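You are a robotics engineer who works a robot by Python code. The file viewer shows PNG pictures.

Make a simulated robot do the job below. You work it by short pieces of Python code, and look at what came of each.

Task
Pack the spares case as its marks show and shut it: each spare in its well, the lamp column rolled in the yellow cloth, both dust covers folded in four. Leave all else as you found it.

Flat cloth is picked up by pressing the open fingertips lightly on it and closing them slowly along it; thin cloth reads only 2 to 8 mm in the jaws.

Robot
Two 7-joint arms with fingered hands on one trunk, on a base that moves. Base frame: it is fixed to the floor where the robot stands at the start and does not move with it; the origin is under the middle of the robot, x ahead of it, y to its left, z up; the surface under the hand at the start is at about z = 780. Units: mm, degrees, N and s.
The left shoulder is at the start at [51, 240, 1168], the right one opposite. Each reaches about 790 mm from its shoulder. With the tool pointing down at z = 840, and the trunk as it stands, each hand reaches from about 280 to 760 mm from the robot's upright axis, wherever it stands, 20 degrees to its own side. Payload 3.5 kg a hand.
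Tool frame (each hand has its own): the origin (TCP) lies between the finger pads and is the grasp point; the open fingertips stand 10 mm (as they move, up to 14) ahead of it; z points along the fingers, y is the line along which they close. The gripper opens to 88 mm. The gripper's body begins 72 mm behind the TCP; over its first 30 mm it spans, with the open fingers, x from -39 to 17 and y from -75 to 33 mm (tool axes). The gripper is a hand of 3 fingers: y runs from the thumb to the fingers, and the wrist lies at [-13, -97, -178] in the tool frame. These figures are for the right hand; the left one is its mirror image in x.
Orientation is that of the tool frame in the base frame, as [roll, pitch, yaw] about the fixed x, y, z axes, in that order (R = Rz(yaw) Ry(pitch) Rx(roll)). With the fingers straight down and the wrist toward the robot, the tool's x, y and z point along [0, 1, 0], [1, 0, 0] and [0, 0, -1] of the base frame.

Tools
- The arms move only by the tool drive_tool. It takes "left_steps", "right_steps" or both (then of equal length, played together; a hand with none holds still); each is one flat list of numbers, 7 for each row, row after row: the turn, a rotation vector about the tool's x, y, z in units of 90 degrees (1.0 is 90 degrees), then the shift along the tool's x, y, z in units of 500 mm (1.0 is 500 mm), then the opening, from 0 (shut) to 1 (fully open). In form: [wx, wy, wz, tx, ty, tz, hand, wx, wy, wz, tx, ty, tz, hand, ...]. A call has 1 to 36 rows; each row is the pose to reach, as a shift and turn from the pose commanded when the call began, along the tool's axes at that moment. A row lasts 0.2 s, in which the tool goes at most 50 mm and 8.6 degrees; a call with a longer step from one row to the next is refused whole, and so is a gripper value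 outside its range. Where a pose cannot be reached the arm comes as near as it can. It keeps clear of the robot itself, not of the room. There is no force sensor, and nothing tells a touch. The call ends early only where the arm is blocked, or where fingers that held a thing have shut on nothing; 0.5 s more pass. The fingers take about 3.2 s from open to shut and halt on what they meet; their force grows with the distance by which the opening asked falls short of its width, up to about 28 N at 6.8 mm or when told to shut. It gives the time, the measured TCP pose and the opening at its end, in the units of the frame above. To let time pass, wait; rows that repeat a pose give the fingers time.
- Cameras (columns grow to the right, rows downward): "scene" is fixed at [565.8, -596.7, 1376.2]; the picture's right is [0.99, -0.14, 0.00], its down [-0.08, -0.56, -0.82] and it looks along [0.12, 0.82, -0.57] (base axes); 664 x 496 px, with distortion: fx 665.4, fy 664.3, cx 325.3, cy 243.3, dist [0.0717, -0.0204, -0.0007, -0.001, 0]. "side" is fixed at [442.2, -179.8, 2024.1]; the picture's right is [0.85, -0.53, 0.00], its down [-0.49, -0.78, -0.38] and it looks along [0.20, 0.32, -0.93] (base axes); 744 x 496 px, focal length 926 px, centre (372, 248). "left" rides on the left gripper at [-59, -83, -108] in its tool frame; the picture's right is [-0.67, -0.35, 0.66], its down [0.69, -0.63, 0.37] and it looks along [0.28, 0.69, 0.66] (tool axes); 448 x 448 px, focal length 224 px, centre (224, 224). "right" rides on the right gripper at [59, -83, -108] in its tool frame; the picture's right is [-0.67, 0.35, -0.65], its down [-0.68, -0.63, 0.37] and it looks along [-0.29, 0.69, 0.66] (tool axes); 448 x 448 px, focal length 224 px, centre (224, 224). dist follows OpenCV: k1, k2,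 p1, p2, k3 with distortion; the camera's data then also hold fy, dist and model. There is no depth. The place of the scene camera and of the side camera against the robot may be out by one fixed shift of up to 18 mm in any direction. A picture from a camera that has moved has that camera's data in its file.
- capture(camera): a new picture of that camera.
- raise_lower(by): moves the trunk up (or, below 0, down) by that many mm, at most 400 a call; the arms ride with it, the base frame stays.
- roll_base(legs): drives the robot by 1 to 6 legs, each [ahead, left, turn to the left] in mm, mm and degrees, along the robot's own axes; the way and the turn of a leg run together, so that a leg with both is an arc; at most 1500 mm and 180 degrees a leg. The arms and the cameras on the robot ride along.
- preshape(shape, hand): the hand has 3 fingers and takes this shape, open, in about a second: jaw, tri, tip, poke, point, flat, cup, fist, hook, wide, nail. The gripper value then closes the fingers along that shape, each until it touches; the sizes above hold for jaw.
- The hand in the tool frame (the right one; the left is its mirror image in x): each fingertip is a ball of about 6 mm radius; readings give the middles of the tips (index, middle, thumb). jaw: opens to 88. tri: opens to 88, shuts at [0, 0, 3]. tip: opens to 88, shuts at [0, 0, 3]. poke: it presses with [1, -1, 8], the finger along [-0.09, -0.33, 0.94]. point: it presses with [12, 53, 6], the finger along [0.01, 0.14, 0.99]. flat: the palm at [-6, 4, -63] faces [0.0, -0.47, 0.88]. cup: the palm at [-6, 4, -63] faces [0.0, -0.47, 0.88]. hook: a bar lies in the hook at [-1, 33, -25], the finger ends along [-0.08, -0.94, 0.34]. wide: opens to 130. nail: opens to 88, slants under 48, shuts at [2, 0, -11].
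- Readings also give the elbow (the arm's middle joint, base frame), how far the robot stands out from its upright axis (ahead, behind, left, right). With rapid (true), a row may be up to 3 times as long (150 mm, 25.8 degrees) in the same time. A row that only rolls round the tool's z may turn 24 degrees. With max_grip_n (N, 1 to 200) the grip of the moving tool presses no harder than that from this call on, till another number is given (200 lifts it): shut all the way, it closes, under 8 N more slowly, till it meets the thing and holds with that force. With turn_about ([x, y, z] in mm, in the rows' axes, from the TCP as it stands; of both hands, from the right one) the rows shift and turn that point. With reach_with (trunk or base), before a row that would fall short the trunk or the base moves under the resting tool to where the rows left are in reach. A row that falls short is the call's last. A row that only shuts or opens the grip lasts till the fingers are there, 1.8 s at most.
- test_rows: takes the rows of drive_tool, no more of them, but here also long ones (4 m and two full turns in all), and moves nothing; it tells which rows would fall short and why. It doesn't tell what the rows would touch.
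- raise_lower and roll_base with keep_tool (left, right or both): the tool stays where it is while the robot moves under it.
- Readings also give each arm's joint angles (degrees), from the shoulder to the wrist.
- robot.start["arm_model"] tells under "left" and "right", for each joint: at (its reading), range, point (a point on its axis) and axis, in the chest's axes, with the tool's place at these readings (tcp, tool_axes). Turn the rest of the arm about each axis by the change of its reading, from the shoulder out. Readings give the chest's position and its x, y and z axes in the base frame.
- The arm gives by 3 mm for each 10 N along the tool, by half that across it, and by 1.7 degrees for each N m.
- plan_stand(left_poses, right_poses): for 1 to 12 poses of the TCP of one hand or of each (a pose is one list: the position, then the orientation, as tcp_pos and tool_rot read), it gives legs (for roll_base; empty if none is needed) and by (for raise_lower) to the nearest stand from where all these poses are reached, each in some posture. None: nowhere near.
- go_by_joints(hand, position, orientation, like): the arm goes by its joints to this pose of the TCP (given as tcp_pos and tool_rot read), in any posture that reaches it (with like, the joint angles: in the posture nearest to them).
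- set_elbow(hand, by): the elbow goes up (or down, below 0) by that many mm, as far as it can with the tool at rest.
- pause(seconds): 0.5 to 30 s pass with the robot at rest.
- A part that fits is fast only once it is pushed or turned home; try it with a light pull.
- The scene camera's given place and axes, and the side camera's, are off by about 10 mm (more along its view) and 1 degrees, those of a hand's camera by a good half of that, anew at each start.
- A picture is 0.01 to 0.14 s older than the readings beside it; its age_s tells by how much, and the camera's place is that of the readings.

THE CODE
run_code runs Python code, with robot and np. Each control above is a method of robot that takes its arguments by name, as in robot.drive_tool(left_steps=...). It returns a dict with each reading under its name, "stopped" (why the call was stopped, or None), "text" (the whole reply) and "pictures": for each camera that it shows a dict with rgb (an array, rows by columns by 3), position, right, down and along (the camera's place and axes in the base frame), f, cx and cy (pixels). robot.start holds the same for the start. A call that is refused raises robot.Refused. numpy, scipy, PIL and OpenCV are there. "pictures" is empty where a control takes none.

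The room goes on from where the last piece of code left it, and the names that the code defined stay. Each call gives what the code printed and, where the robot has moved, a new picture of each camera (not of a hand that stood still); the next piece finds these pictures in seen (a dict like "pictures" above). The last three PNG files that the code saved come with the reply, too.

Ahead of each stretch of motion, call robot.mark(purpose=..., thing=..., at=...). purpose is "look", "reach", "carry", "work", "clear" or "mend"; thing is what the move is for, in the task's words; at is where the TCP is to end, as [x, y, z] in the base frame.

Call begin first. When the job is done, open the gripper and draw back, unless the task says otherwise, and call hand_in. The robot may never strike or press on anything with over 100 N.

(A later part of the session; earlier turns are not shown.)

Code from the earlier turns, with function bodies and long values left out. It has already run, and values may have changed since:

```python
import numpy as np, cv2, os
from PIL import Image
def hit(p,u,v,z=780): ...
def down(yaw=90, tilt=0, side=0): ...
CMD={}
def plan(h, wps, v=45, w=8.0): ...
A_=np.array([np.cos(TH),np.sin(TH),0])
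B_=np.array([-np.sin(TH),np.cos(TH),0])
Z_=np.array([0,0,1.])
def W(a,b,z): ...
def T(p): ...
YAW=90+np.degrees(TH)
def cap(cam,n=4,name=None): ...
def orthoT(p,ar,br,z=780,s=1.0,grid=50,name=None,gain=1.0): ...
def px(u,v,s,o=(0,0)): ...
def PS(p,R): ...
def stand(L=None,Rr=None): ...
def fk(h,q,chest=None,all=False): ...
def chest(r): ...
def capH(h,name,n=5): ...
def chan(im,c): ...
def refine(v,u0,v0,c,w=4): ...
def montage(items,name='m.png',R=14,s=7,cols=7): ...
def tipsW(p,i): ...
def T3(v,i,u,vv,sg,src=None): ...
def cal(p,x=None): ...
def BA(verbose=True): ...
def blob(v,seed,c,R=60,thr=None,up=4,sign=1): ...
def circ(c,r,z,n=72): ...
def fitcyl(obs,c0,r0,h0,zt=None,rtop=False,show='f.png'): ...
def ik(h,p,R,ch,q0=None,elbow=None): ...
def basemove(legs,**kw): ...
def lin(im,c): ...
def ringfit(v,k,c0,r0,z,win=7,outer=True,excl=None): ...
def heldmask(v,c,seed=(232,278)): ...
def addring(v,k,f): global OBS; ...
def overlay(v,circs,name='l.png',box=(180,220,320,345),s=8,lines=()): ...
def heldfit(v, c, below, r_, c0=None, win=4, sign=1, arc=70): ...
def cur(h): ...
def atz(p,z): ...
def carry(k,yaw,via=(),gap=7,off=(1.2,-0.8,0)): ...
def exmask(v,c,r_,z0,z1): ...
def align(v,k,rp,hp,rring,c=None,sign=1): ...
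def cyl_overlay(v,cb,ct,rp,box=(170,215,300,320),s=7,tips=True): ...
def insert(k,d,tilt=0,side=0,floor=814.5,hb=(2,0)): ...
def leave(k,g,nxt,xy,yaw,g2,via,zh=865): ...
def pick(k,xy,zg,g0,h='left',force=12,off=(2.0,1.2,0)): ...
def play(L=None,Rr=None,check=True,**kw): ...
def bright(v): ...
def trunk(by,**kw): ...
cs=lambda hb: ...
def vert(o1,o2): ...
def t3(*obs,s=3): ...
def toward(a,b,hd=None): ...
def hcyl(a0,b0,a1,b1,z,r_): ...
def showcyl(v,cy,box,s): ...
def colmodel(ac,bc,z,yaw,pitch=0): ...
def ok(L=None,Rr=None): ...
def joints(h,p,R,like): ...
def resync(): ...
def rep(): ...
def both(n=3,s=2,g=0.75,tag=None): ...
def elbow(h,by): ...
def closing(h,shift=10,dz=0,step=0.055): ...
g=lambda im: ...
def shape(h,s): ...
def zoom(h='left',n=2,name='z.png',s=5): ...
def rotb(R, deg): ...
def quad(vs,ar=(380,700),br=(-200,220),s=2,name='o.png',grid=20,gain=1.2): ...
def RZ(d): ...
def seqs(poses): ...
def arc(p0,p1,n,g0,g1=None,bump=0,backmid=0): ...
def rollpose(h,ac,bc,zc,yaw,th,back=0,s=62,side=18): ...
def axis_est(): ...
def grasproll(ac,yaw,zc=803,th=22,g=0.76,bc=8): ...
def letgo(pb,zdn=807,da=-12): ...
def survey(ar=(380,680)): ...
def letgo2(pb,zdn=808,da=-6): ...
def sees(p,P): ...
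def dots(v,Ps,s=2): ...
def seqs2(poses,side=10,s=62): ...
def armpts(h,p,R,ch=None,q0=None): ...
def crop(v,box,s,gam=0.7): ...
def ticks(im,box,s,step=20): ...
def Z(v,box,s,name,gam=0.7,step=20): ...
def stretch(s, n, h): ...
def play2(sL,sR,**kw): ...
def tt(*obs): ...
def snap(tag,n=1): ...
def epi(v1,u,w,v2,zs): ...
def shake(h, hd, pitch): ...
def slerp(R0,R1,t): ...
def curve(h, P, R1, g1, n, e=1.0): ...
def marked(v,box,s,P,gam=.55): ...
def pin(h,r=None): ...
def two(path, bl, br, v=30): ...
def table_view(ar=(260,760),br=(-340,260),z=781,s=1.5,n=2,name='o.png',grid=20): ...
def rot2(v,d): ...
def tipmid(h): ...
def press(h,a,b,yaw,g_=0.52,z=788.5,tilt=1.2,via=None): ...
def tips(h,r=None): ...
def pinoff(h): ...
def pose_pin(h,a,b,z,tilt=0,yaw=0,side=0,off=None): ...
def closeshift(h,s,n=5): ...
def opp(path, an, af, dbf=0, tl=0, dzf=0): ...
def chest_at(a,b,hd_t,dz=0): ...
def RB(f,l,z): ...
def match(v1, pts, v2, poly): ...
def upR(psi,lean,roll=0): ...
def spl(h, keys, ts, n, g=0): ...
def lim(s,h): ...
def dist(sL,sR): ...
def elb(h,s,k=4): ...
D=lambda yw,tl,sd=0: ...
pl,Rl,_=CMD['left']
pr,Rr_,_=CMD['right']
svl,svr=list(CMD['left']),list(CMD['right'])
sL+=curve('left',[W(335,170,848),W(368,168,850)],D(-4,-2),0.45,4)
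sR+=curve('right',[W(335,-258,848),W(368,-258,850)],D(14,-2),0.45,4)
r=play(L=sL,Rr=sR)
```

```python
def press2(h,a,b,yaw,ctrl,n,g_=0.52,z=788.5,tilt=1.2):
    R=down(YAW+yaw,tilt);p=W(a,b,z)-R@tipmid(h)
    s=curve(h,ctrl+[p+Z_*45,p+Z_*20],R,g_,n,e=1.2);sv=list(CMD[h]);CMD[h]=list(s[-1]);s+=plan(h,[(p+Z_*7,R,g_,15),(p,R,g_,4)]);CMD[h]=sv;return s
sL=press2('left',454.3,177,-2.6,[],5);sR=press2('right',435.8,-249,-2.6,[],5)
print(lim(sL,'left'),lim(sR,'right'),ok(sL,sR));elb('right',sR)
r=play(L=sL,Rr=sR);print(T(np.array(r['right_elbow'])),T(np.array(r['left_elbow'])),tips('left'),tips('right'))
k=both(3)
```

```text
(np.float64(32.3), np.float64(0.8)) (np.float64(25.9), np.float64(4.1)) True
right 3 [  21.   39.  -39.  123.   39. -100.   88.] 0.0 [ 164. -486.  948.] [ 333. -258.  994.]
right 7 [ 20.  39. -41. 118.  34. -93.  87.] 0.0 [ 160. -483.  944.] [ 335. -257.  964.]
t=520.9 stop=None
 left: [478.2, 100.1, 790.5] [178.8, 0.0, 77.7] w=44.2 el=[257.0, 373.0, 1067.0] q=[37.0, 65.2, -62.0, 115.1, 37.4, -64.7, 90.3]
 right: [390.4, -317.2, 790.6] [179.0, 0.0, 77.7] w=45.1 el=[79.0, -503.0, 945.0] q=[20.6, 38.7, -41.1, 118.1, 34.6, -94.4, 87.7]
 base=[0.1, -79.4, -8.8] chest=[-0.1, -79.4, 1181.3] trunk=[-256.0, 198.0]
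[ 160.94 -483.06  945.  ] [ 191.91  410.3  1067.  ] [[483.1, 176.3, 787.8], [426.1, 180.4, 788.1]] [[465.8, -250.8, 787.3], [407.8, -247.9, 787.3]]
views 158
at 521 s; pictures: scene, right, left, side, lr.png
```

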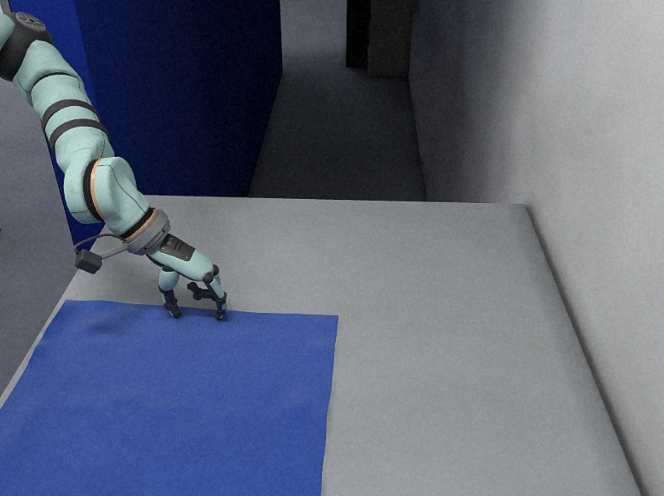

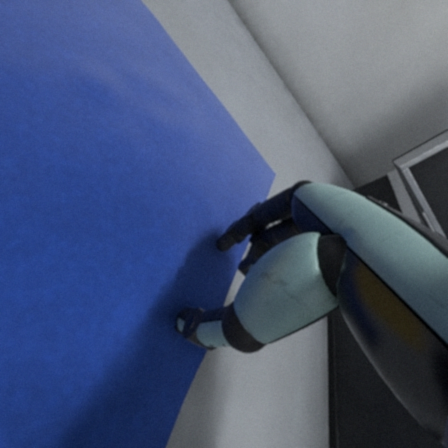

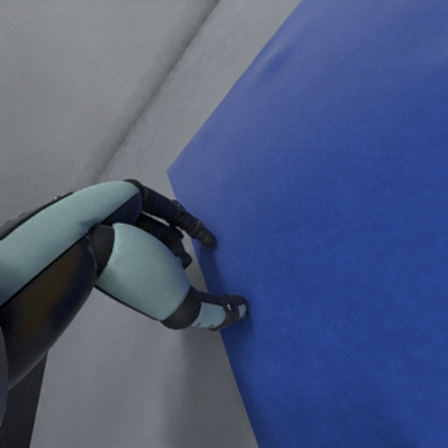

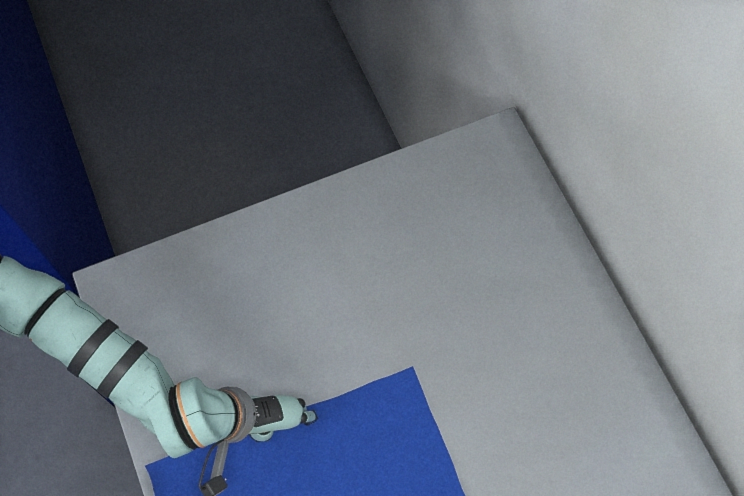

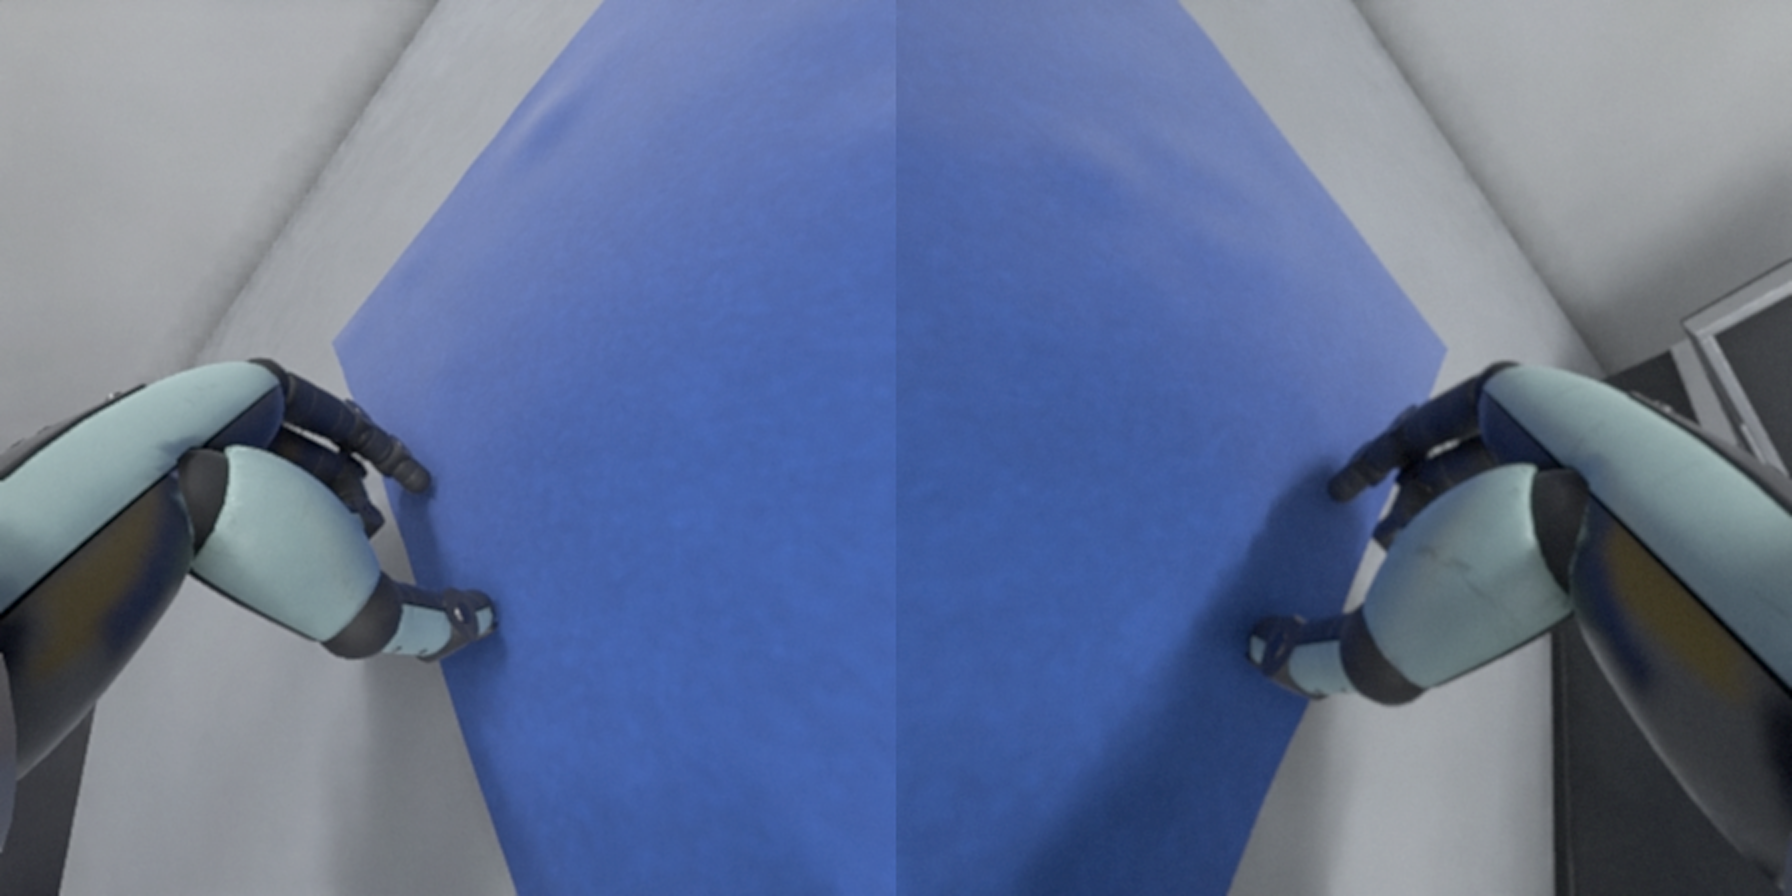

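```python
print(T(hit(cal('r158'),275,174,780.5)),T(hit(cal('l158'),166,172,780.5)))
robot.mark(purpose='work',thing='blue dust cover',at=W(392,-249,797).tolist())
r=play(L=plan('left',[(None,None,0)]),Rr=plan('right',[(None,None,0)]),max_grip_n=15);print(tips('left'),tips('right'))
k=both(3)
table_view((240,700),(-340,260),z=780.5,n=2)
```

```text
[ 622.06 -285.1   780.5 ] [641.05 190.92 780.5 ]
t=524.2 stop=None
 left: [478.0, 99.5, 790.4] [178.7, 0.1, 77.7] w=0.0 el=[257.0, 371.9, 1067.0] q=[36.9, 65.2, -62.0, 115.2, 37.3, -64.6, 90.3]
 right: [390.2, -317.5, 790.6] [178.8, 0.0, 77.6] w=0.0 el=[79.0, -503.0, 945.0] q=[20.5, 38.7, -41.1, 118.2, 34.4, -94.3, 87.7]
 base=[0.2, -79.4, -8.8] chest=[-0.3, -79.4, 1181.1] trunk=[-256.0, 198.0]
[[455.0, 175.7, 788.3], [443.9, 178.1, 787.7]] [[438.5, -246.7, 787.5], [427.5, -249.0, 788.3]]
views 159
at 524 s; pictures: scene, right, left, side, lr.png, o.png
```

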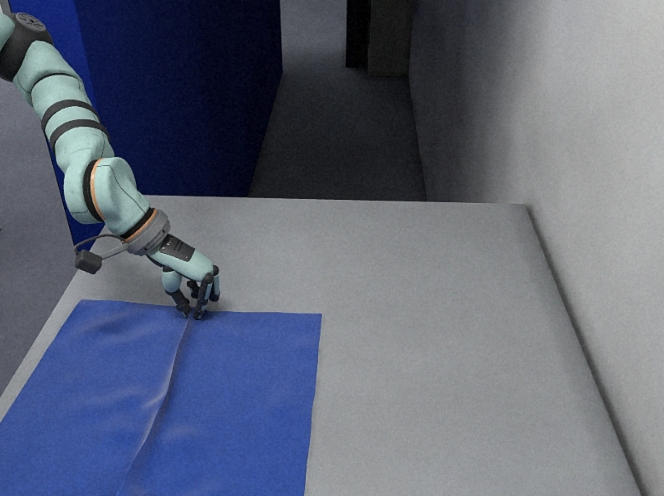

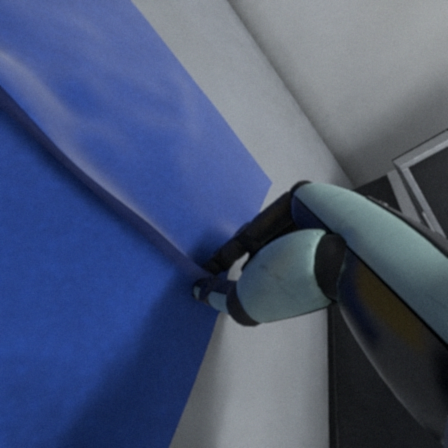

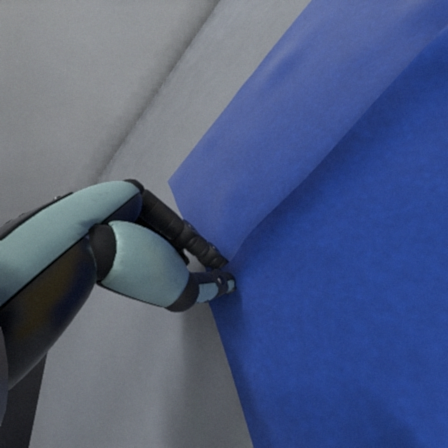

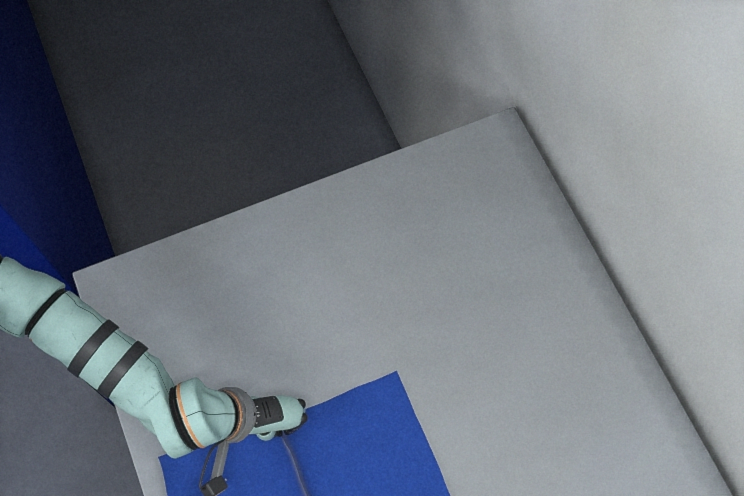

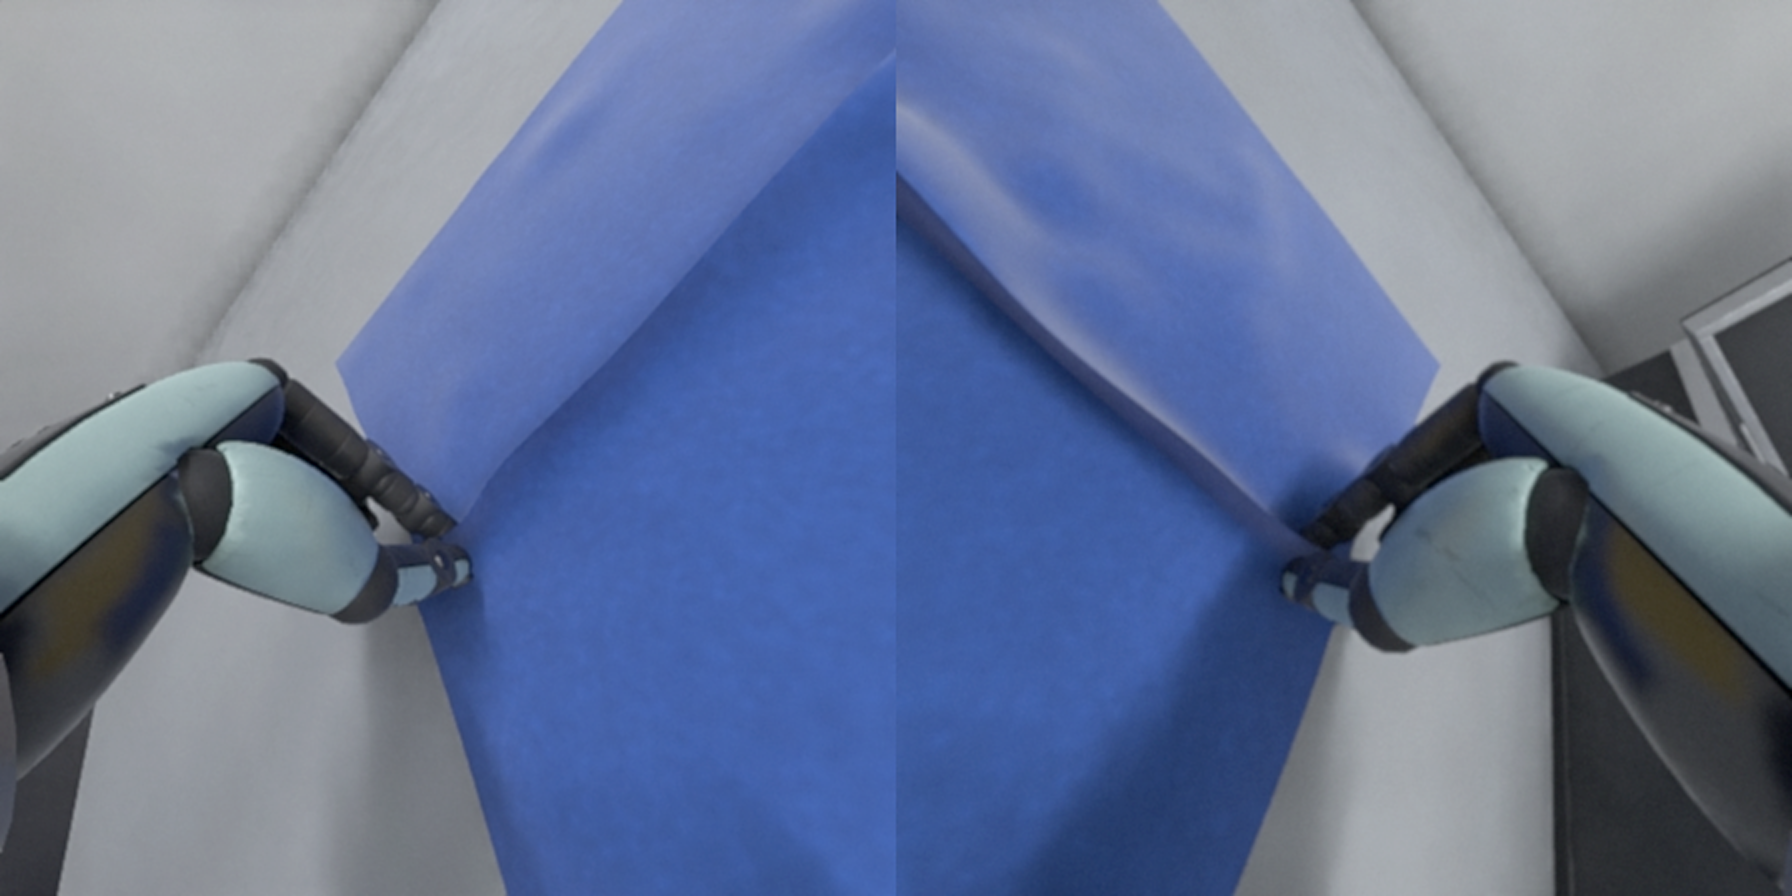

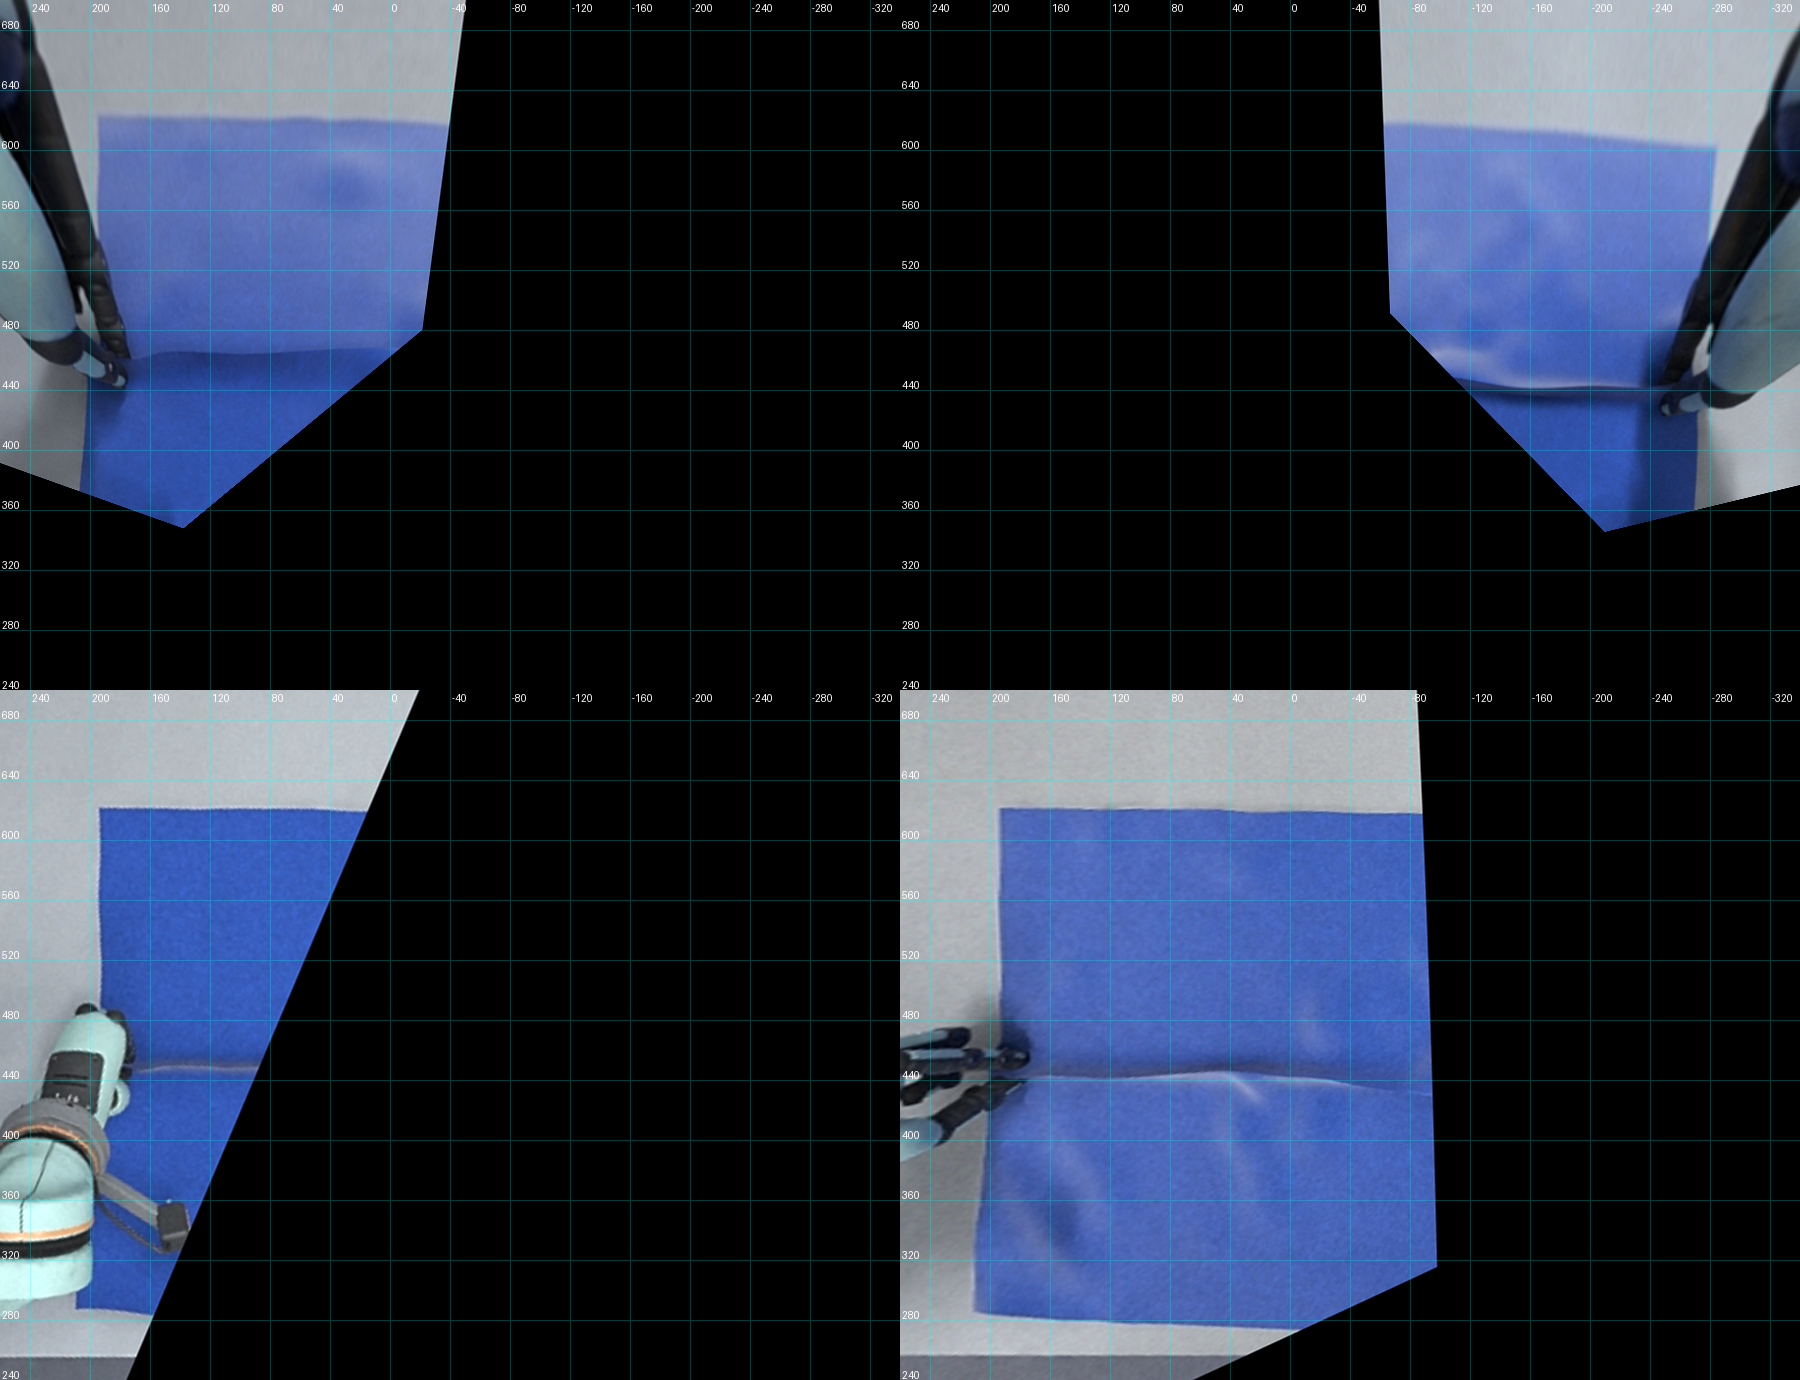

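```python
pth=[(480,830,2),(530,890,4),(570,950,8),(610,995,12),(596,962,10),(550,938,8),(480,876,3),(415,815,-2),(392,797,-3)]
ts=[3,6,9,12,15,18,23,28,31]
kL=[(a+(5 if i==0 else 0),173,z,D(0,t)) for i,(a,z,t) in enumerate(pth)];kR=[(a-(5 if i==0 else 0),-252.5,z,D(0,t)) for i,(a,z,t) in enumerate(pth)]
sL=spl('left',kL,ts,31);sR=spl('right',kR,ts,31)
print(lim(sL,'left'),lim(sR,'right'),dist(sL,sR),ok(sL,sR));elb('right',sR,3)
print([T(x[0]).round()[[0,2]].tolist() for x in sR])
```

```text
(np.float64(26.1), np.float64(1.3)) (np.float64(28.0), np.float64(1.3)) [425, 425, 426, 426, 426, 426, 425, 425, 426, 426, 426, 426, 425, 425, 426, 426, 426, 426, 425, 425, 425, 425, 426, 426, 426, 426, 426, 426, 425, 425, 426] True
right 2 [ 28.  40. -38. 116.  43. -95.  83.] 0.0 [ 195. -485.  965.] [ 376. -266. 1007.]
right 5 [ 38.  40. -34. 111.  52. -99.  80.] 0.0 [ 241. -474.  991.] [ 425. -266. 1063.]
right 8 [  45.   40.  -31.  107.   55. -101.   79.] 0.0 [ 272. -466. 1017.] [ 453. -266. 1116.]
right 11 [ 52.  39. -29. 101.  55. -98.  75.] 0.0 [ 297. -455. 1041.] [ 482. -266. 1152.]
right 14 [ 48.  39. -31. 102.  53. -97.  76.] 0.0 [ 284. -459. 1026.] [ 474. -266. 1124.]
right 17 [  42.   40.  -31.  111.   54. -101.   81.] 0.0 [ 258. -472. 1007.] [ 433. -266. 1104.]
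right 20 [  36.   41.  -33.  117.   53. -104.   84.] 0.0 [ 231. -482.  989.] [ 399. -266. 1076.]
right 23 [  29.   42.  -35.  121.   49. -102.   86.] 0.0 [ 200. -490.  972.] [ 367. -266. 1039.]
right 26 [  23.   42.  -38.  123.   45. -101.   87.] 0.0 [ 170. -496.  960.] [ 336. -266. 1006.]
right 29 [ 19.  42. -40. 125.  42. -99.  88.] 0.0 [ 150. -499.  954.] [ 315. -266.  986.]
right 30 [ 18.  42. -41. 125.  41. -99.  88.] 0.0 [ 145. -500.  953.] [ 309. -266.  982.]
[[449.0, 802.0], [463.0, 816.0], [479.0, 833.0], [498.0, 852.0], [517.0, 872.0], [534.0, 893.0], [548.0, 913.0], [561.0, 933.0], [574.0, 953.0], [589.0, 974.0], [604.0, 991.0], [614.0, 998.0], [616.0, 993.0], [610.0, 980.0], [600.0, 965.0], [586.0, 955.0], [570.0, 948.0], [554.0, 941.0], [539.0, 932.0], [525.0, 920.0], [511.0, 907.0], [498.0, 893.0], [484.0, 879.0], [470.0, 865.0], [456.0, 851.0], [443.0, 838.0], [430.0, 827.0], [419.0, 817.0], [411.0, 810.0], [403.0, 804.0], [396.0, 799.0]]
at 524 s; pictures: scene, side
```

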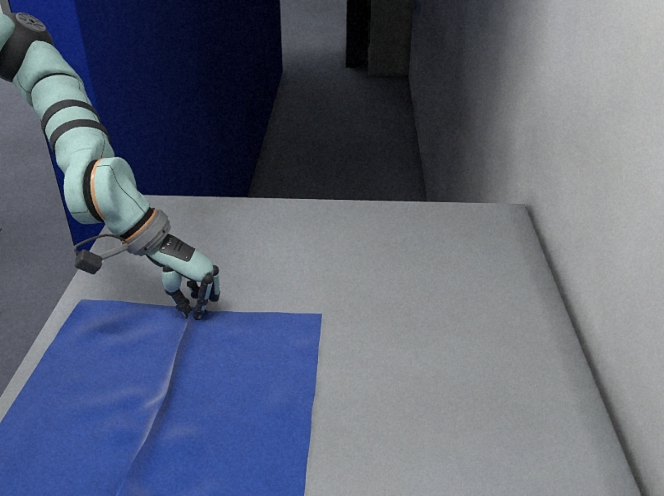

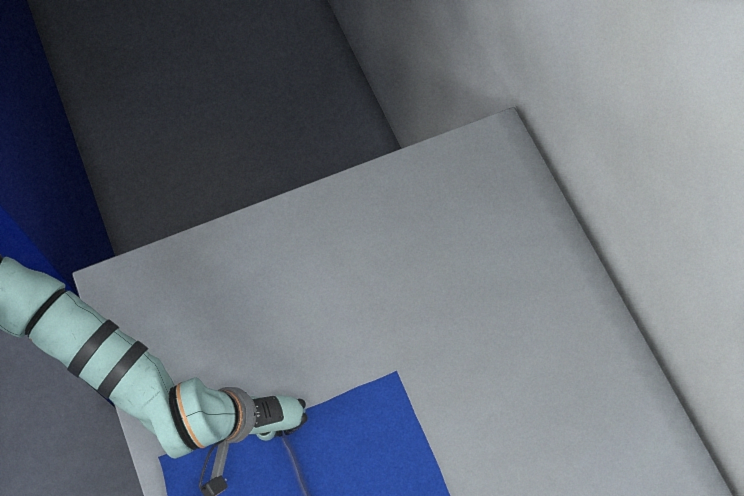

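```python
r=play(L=sL[:12],Rr=sR[:12]);print(T(np.array(r['right_elbow'])),tips('left'),tips('right'))
snap('b14',1)
```

```text
t=527.6 stop=None
 left: [635.5, 70.7, 997.2] [167.9, 0.1, 80.4] w=0.0 el=[328.0, 333.0, 1146.0] q=[63.5, 64.7, -53.6, 102.5, 62.6, -72.3, 78.5]
 right: [564.2, -351.0, 997.7] [167.8, -0.1, 80.5] w=0.0 el=[217.0, -499.0, 1038.0] q=[51.4, 39.3, -28.6, 102.9, 55.2, -99.3, 75.7]
 base=[0.1, -79.4, -8.8] chest=[3.6, -79.7, 1180.2] trunk=[-256.0, 198.0]
[ 296.38 -456.34 1038.  ] [[615.6, 173.3, 995.1], [607.1, 176.6, 992.2]] [[616.1, -251.0, 994.9], [605.8, -253.1, 992.5]]
at 528 s; pictures: scene, right, left, side
```

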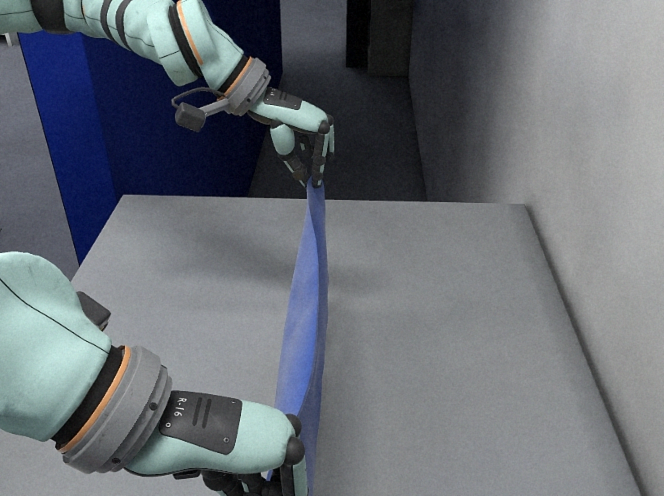

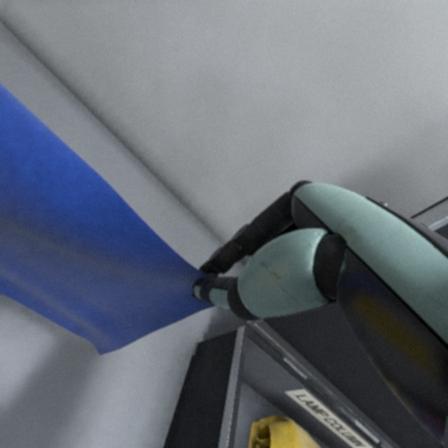

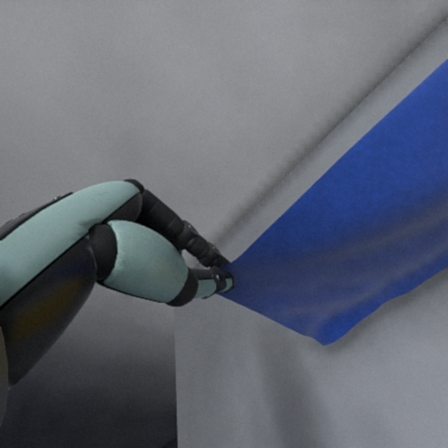

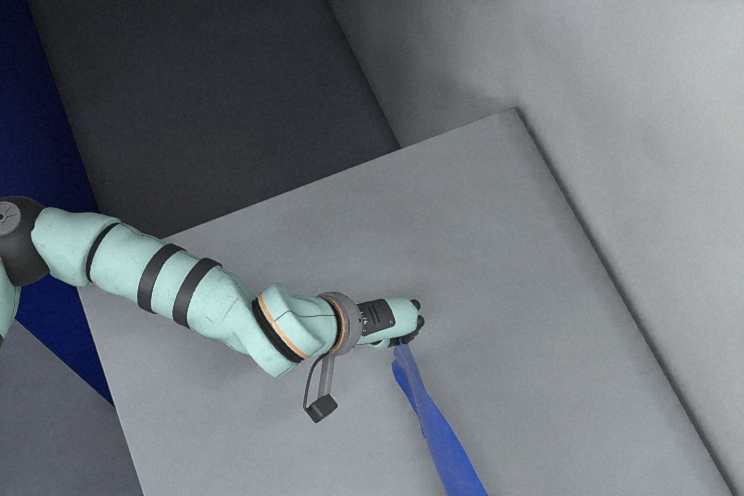

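```python
snap('b15',2)
Z('scb15',(240,160,380,496),3.5,'a.png',0.55)
Image.fromarray(np.hstack([ticks(crop('lb15',(220,220,448,400),4,.55),(220,220,448,400),4,20),ticks(crop('rb15',(0,220,228,400),4,.55),(0,220,228,400),4,20)])).save('b.png')
for z in(805,815,825):print(z,T(hit(cal('lb15'),323,346,z)).round(),T(hit(cal('rb15'),103,353,z)).round())
```

```text
805 [618. 202. 805.] [ 615. -279.  805.]
815 [615. 199. 815.] [ 612. -276.  815.]
825 [611. 195. 825.] [ 609. -273.  825.]
at 530 s; pictures: a.png, b.png
```

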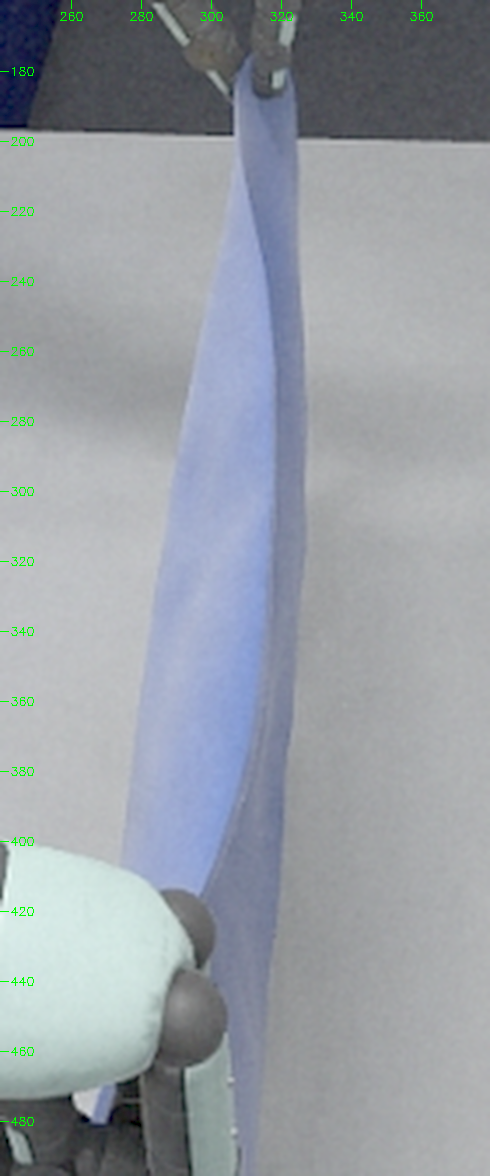

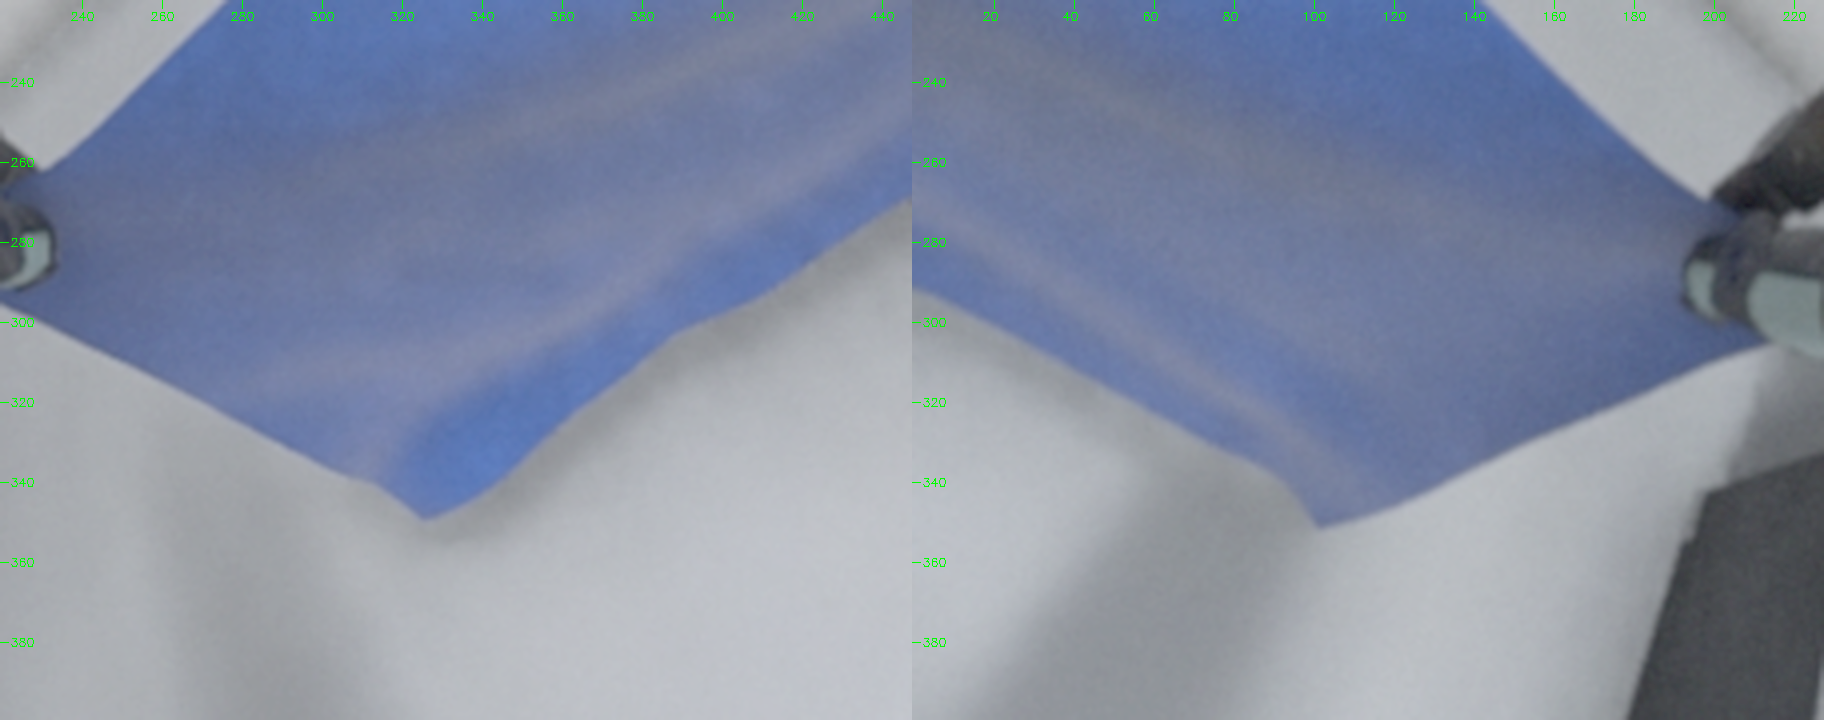

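```python
r=play(L=sL[12:],Rr=sR[12:]);print(T(np.array(r['right_elbow'])),tips('left'),tips('right'))
table_view((300,700),(-340,260),z=782,n=2)
```

```text
t=533.8 stop=None
 left: [420.3, 106.2, 798.1] [-177.0, -0.1, 80.3] w=0.0 el=[240.0, 388.0, 1075.1] q=[33.4, 69.1, -62.2, 126.4, 40.5, -74.7, 98.8]
 right: [348.9, -315.3, 798.9] [-177.0, 0.1, 80.6] w=0.0 el=[60.0, -519.0, 952.0] q=[17.6, 42.6, -40.9, 126.1, 41.0, -99.2, 88.7]
 base=[0.1, -79.4, -8.8] chest=[1.6, -79.5, 1180.5] trunk=[-256.0, 198.0]
[ 144.84 -501.98  952.  ] [[397.1, 171.4, 794.5], [388.0, 176.1, 795.4]] [[398.0, -252.2, 796.0], [386.5, -253.4, 796.1]]
at 534 s; pictures: scene, right, left, side, o.png
```

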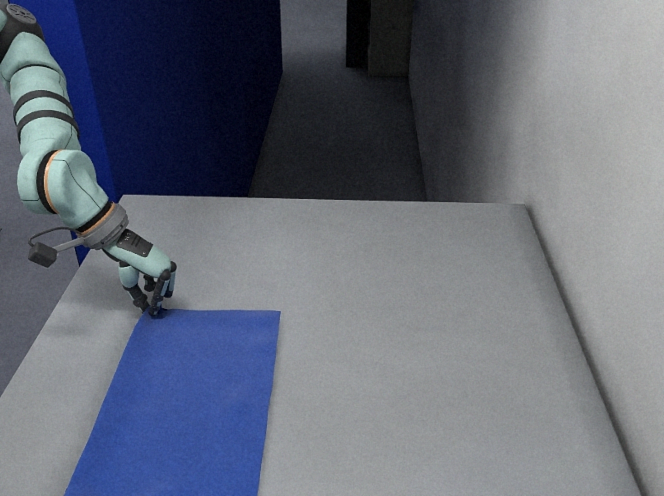

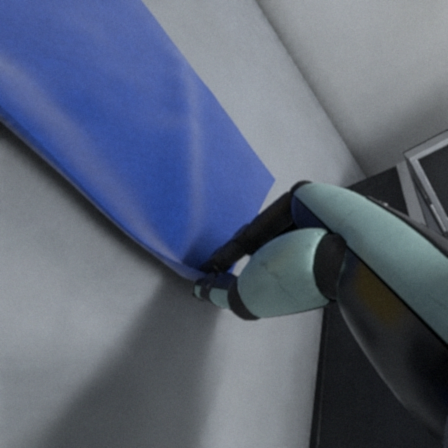

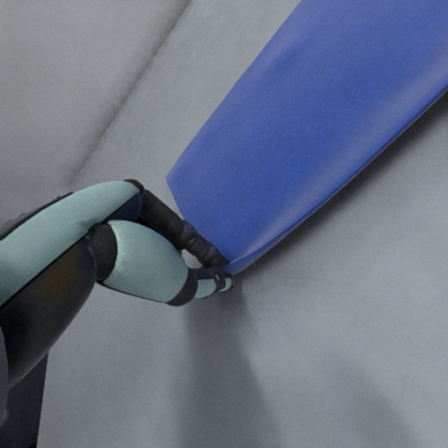

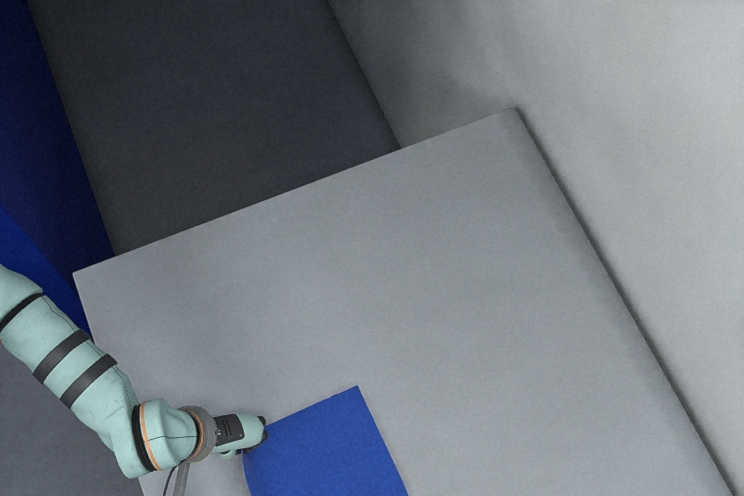

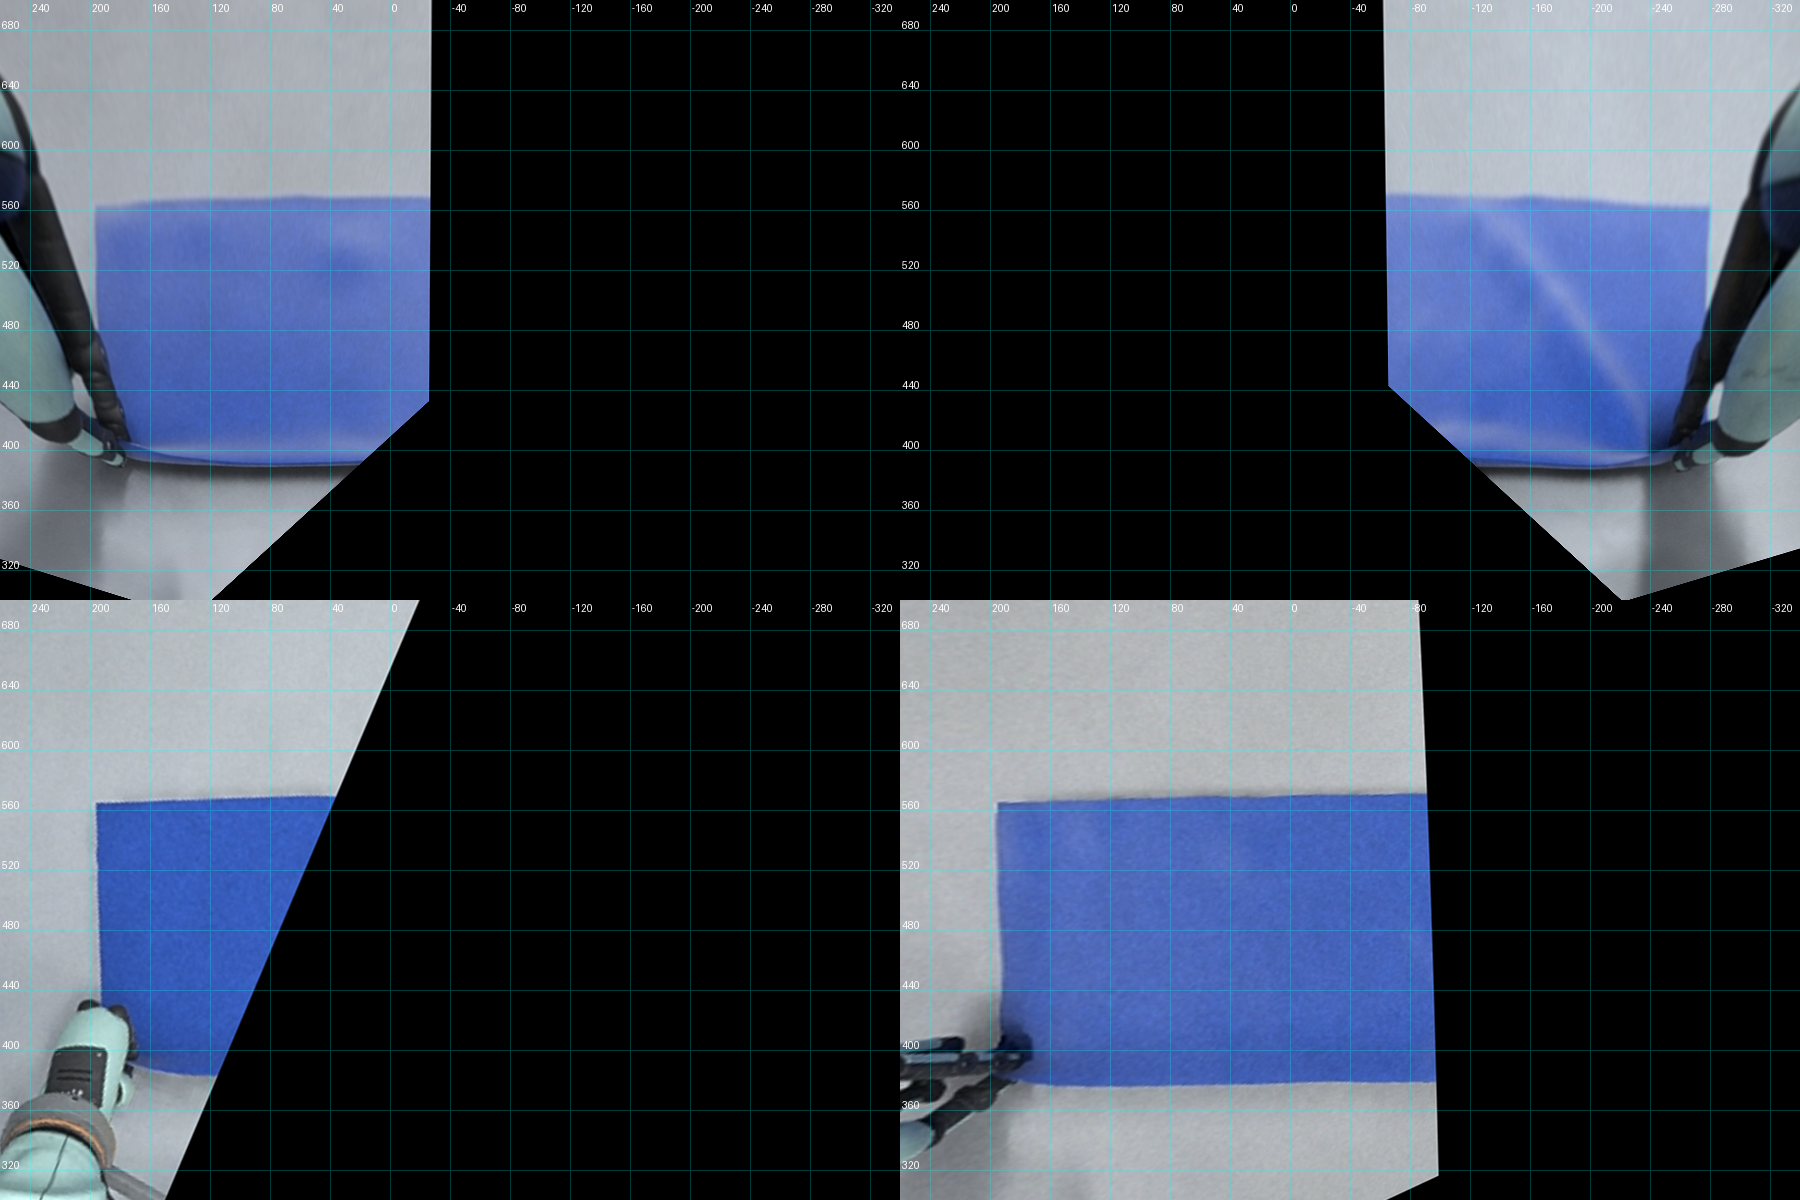

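```python
robot.mark(purpose='clear',thing='blue dust cover',at=W(392,-252,830).tolist())
r=play(L=plan('left',[(None,None,0.36)]),Rr=plan('right',[(None,None,0.36)]))
pl,Rl,_=CMD['left'];pr,Rr_,_=CMD['right']
sL=plan('left',[(pl+Z_*30,None,None,15)]);sR=plan('right',[(pr+Z_*30,None,None,15)])
svl,svr=list(CMD['left']),list(CMD['right']);CMD['left']=list(sL[-1]);CMD['right']=list(sR[-1])
sL+=curve('left',[W(440,160,875),W(535,40,880),W(538,-42,845)],D(-90,1.2),0.56,12);sR+=curve('right',[W(400,-240,875),W(412,-120,880),W(412,-42,845)],D(90,1.2),0.56,12)
CMD['left'],CMD['right']=svl,svr
print(lim(sL,'left'),lim(sR,'right'),ok(sL,sR));elb('right',sR,3);elb('left',sL,4)
```

```text
t=534.9 stop=None
 left: [420.2, 106.5, 797.7] [-177.0, -0.1, 80.3] w=32.5 el=[240.0, 388.0, 1075.1] q=[33.4, 69.1, -62.2, 126.4, 40.4, -74.6, 98.8]
 right: [349.1, -315.2, 799.0] [-177.0, 0.1, 80.6] w=32.5 el=[60.0, -519.0, 952.0] q=[17.6, 42.6, -40.9, 126.1, 41.1, -99.2, 88.7]
 base=[0.1, -79.4, -8.8] chest=[1.7, -79.4, 1180.5] trunk=[-256.0, 198.0]
(np.float64(26.0), np.float64(7.5)) (np.float64(22.7), np.float64(7.5)) True
right 2 [  21.   45.  -38.  131.   50. -101.   84.] 0.0 [ 161. -511.  968.] [ 312. -273. 1022.]
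right 5 [ 28.  48. -40. 129.  59. -89.  62.] 0.0 [ 191. -514.  988.] [ 330. -269. 1042.]
right 8 [ 36.  43. -44. 122.  68. -82.  39.] 0.0 [ 232. -486.  991.] [ 361. -236. 1046.]
right 11 [ 44.  34. -49. 110.  79. -77.  14.] 0.0 [ 270. -435.  989.] [ 399. -183. 1036.]
right 13 [ 48.  26. -52.  99.  88. -77.  -4.] 0.0 [ 289. -393.  988.] [ 425. -143. 1021.]
left 3 [ 42.  74. -62. 126.  52. -64.  79.] 0.0 [ 191.  427. 1113.] [ 340.  195. 1030.]
left 7 [ 57.  64. -67. 110.  76. -49.  31.] 0.0 [ 254.  388. 1116.] [ 427.  169. 1046.]
left 11 [ 64.  43. -64.  83. 107. -58. -18.] 0.0 [ 316.  300. 1083.] [ 518.  100. 1036.]
left 13 [ 66.  31. -62.  68. 117. -68. -37.] 0.0 [ 334.  242. 1067.] [ 551.   59. 1021.]
at 535 s; pictures: scene, right, left, side
```

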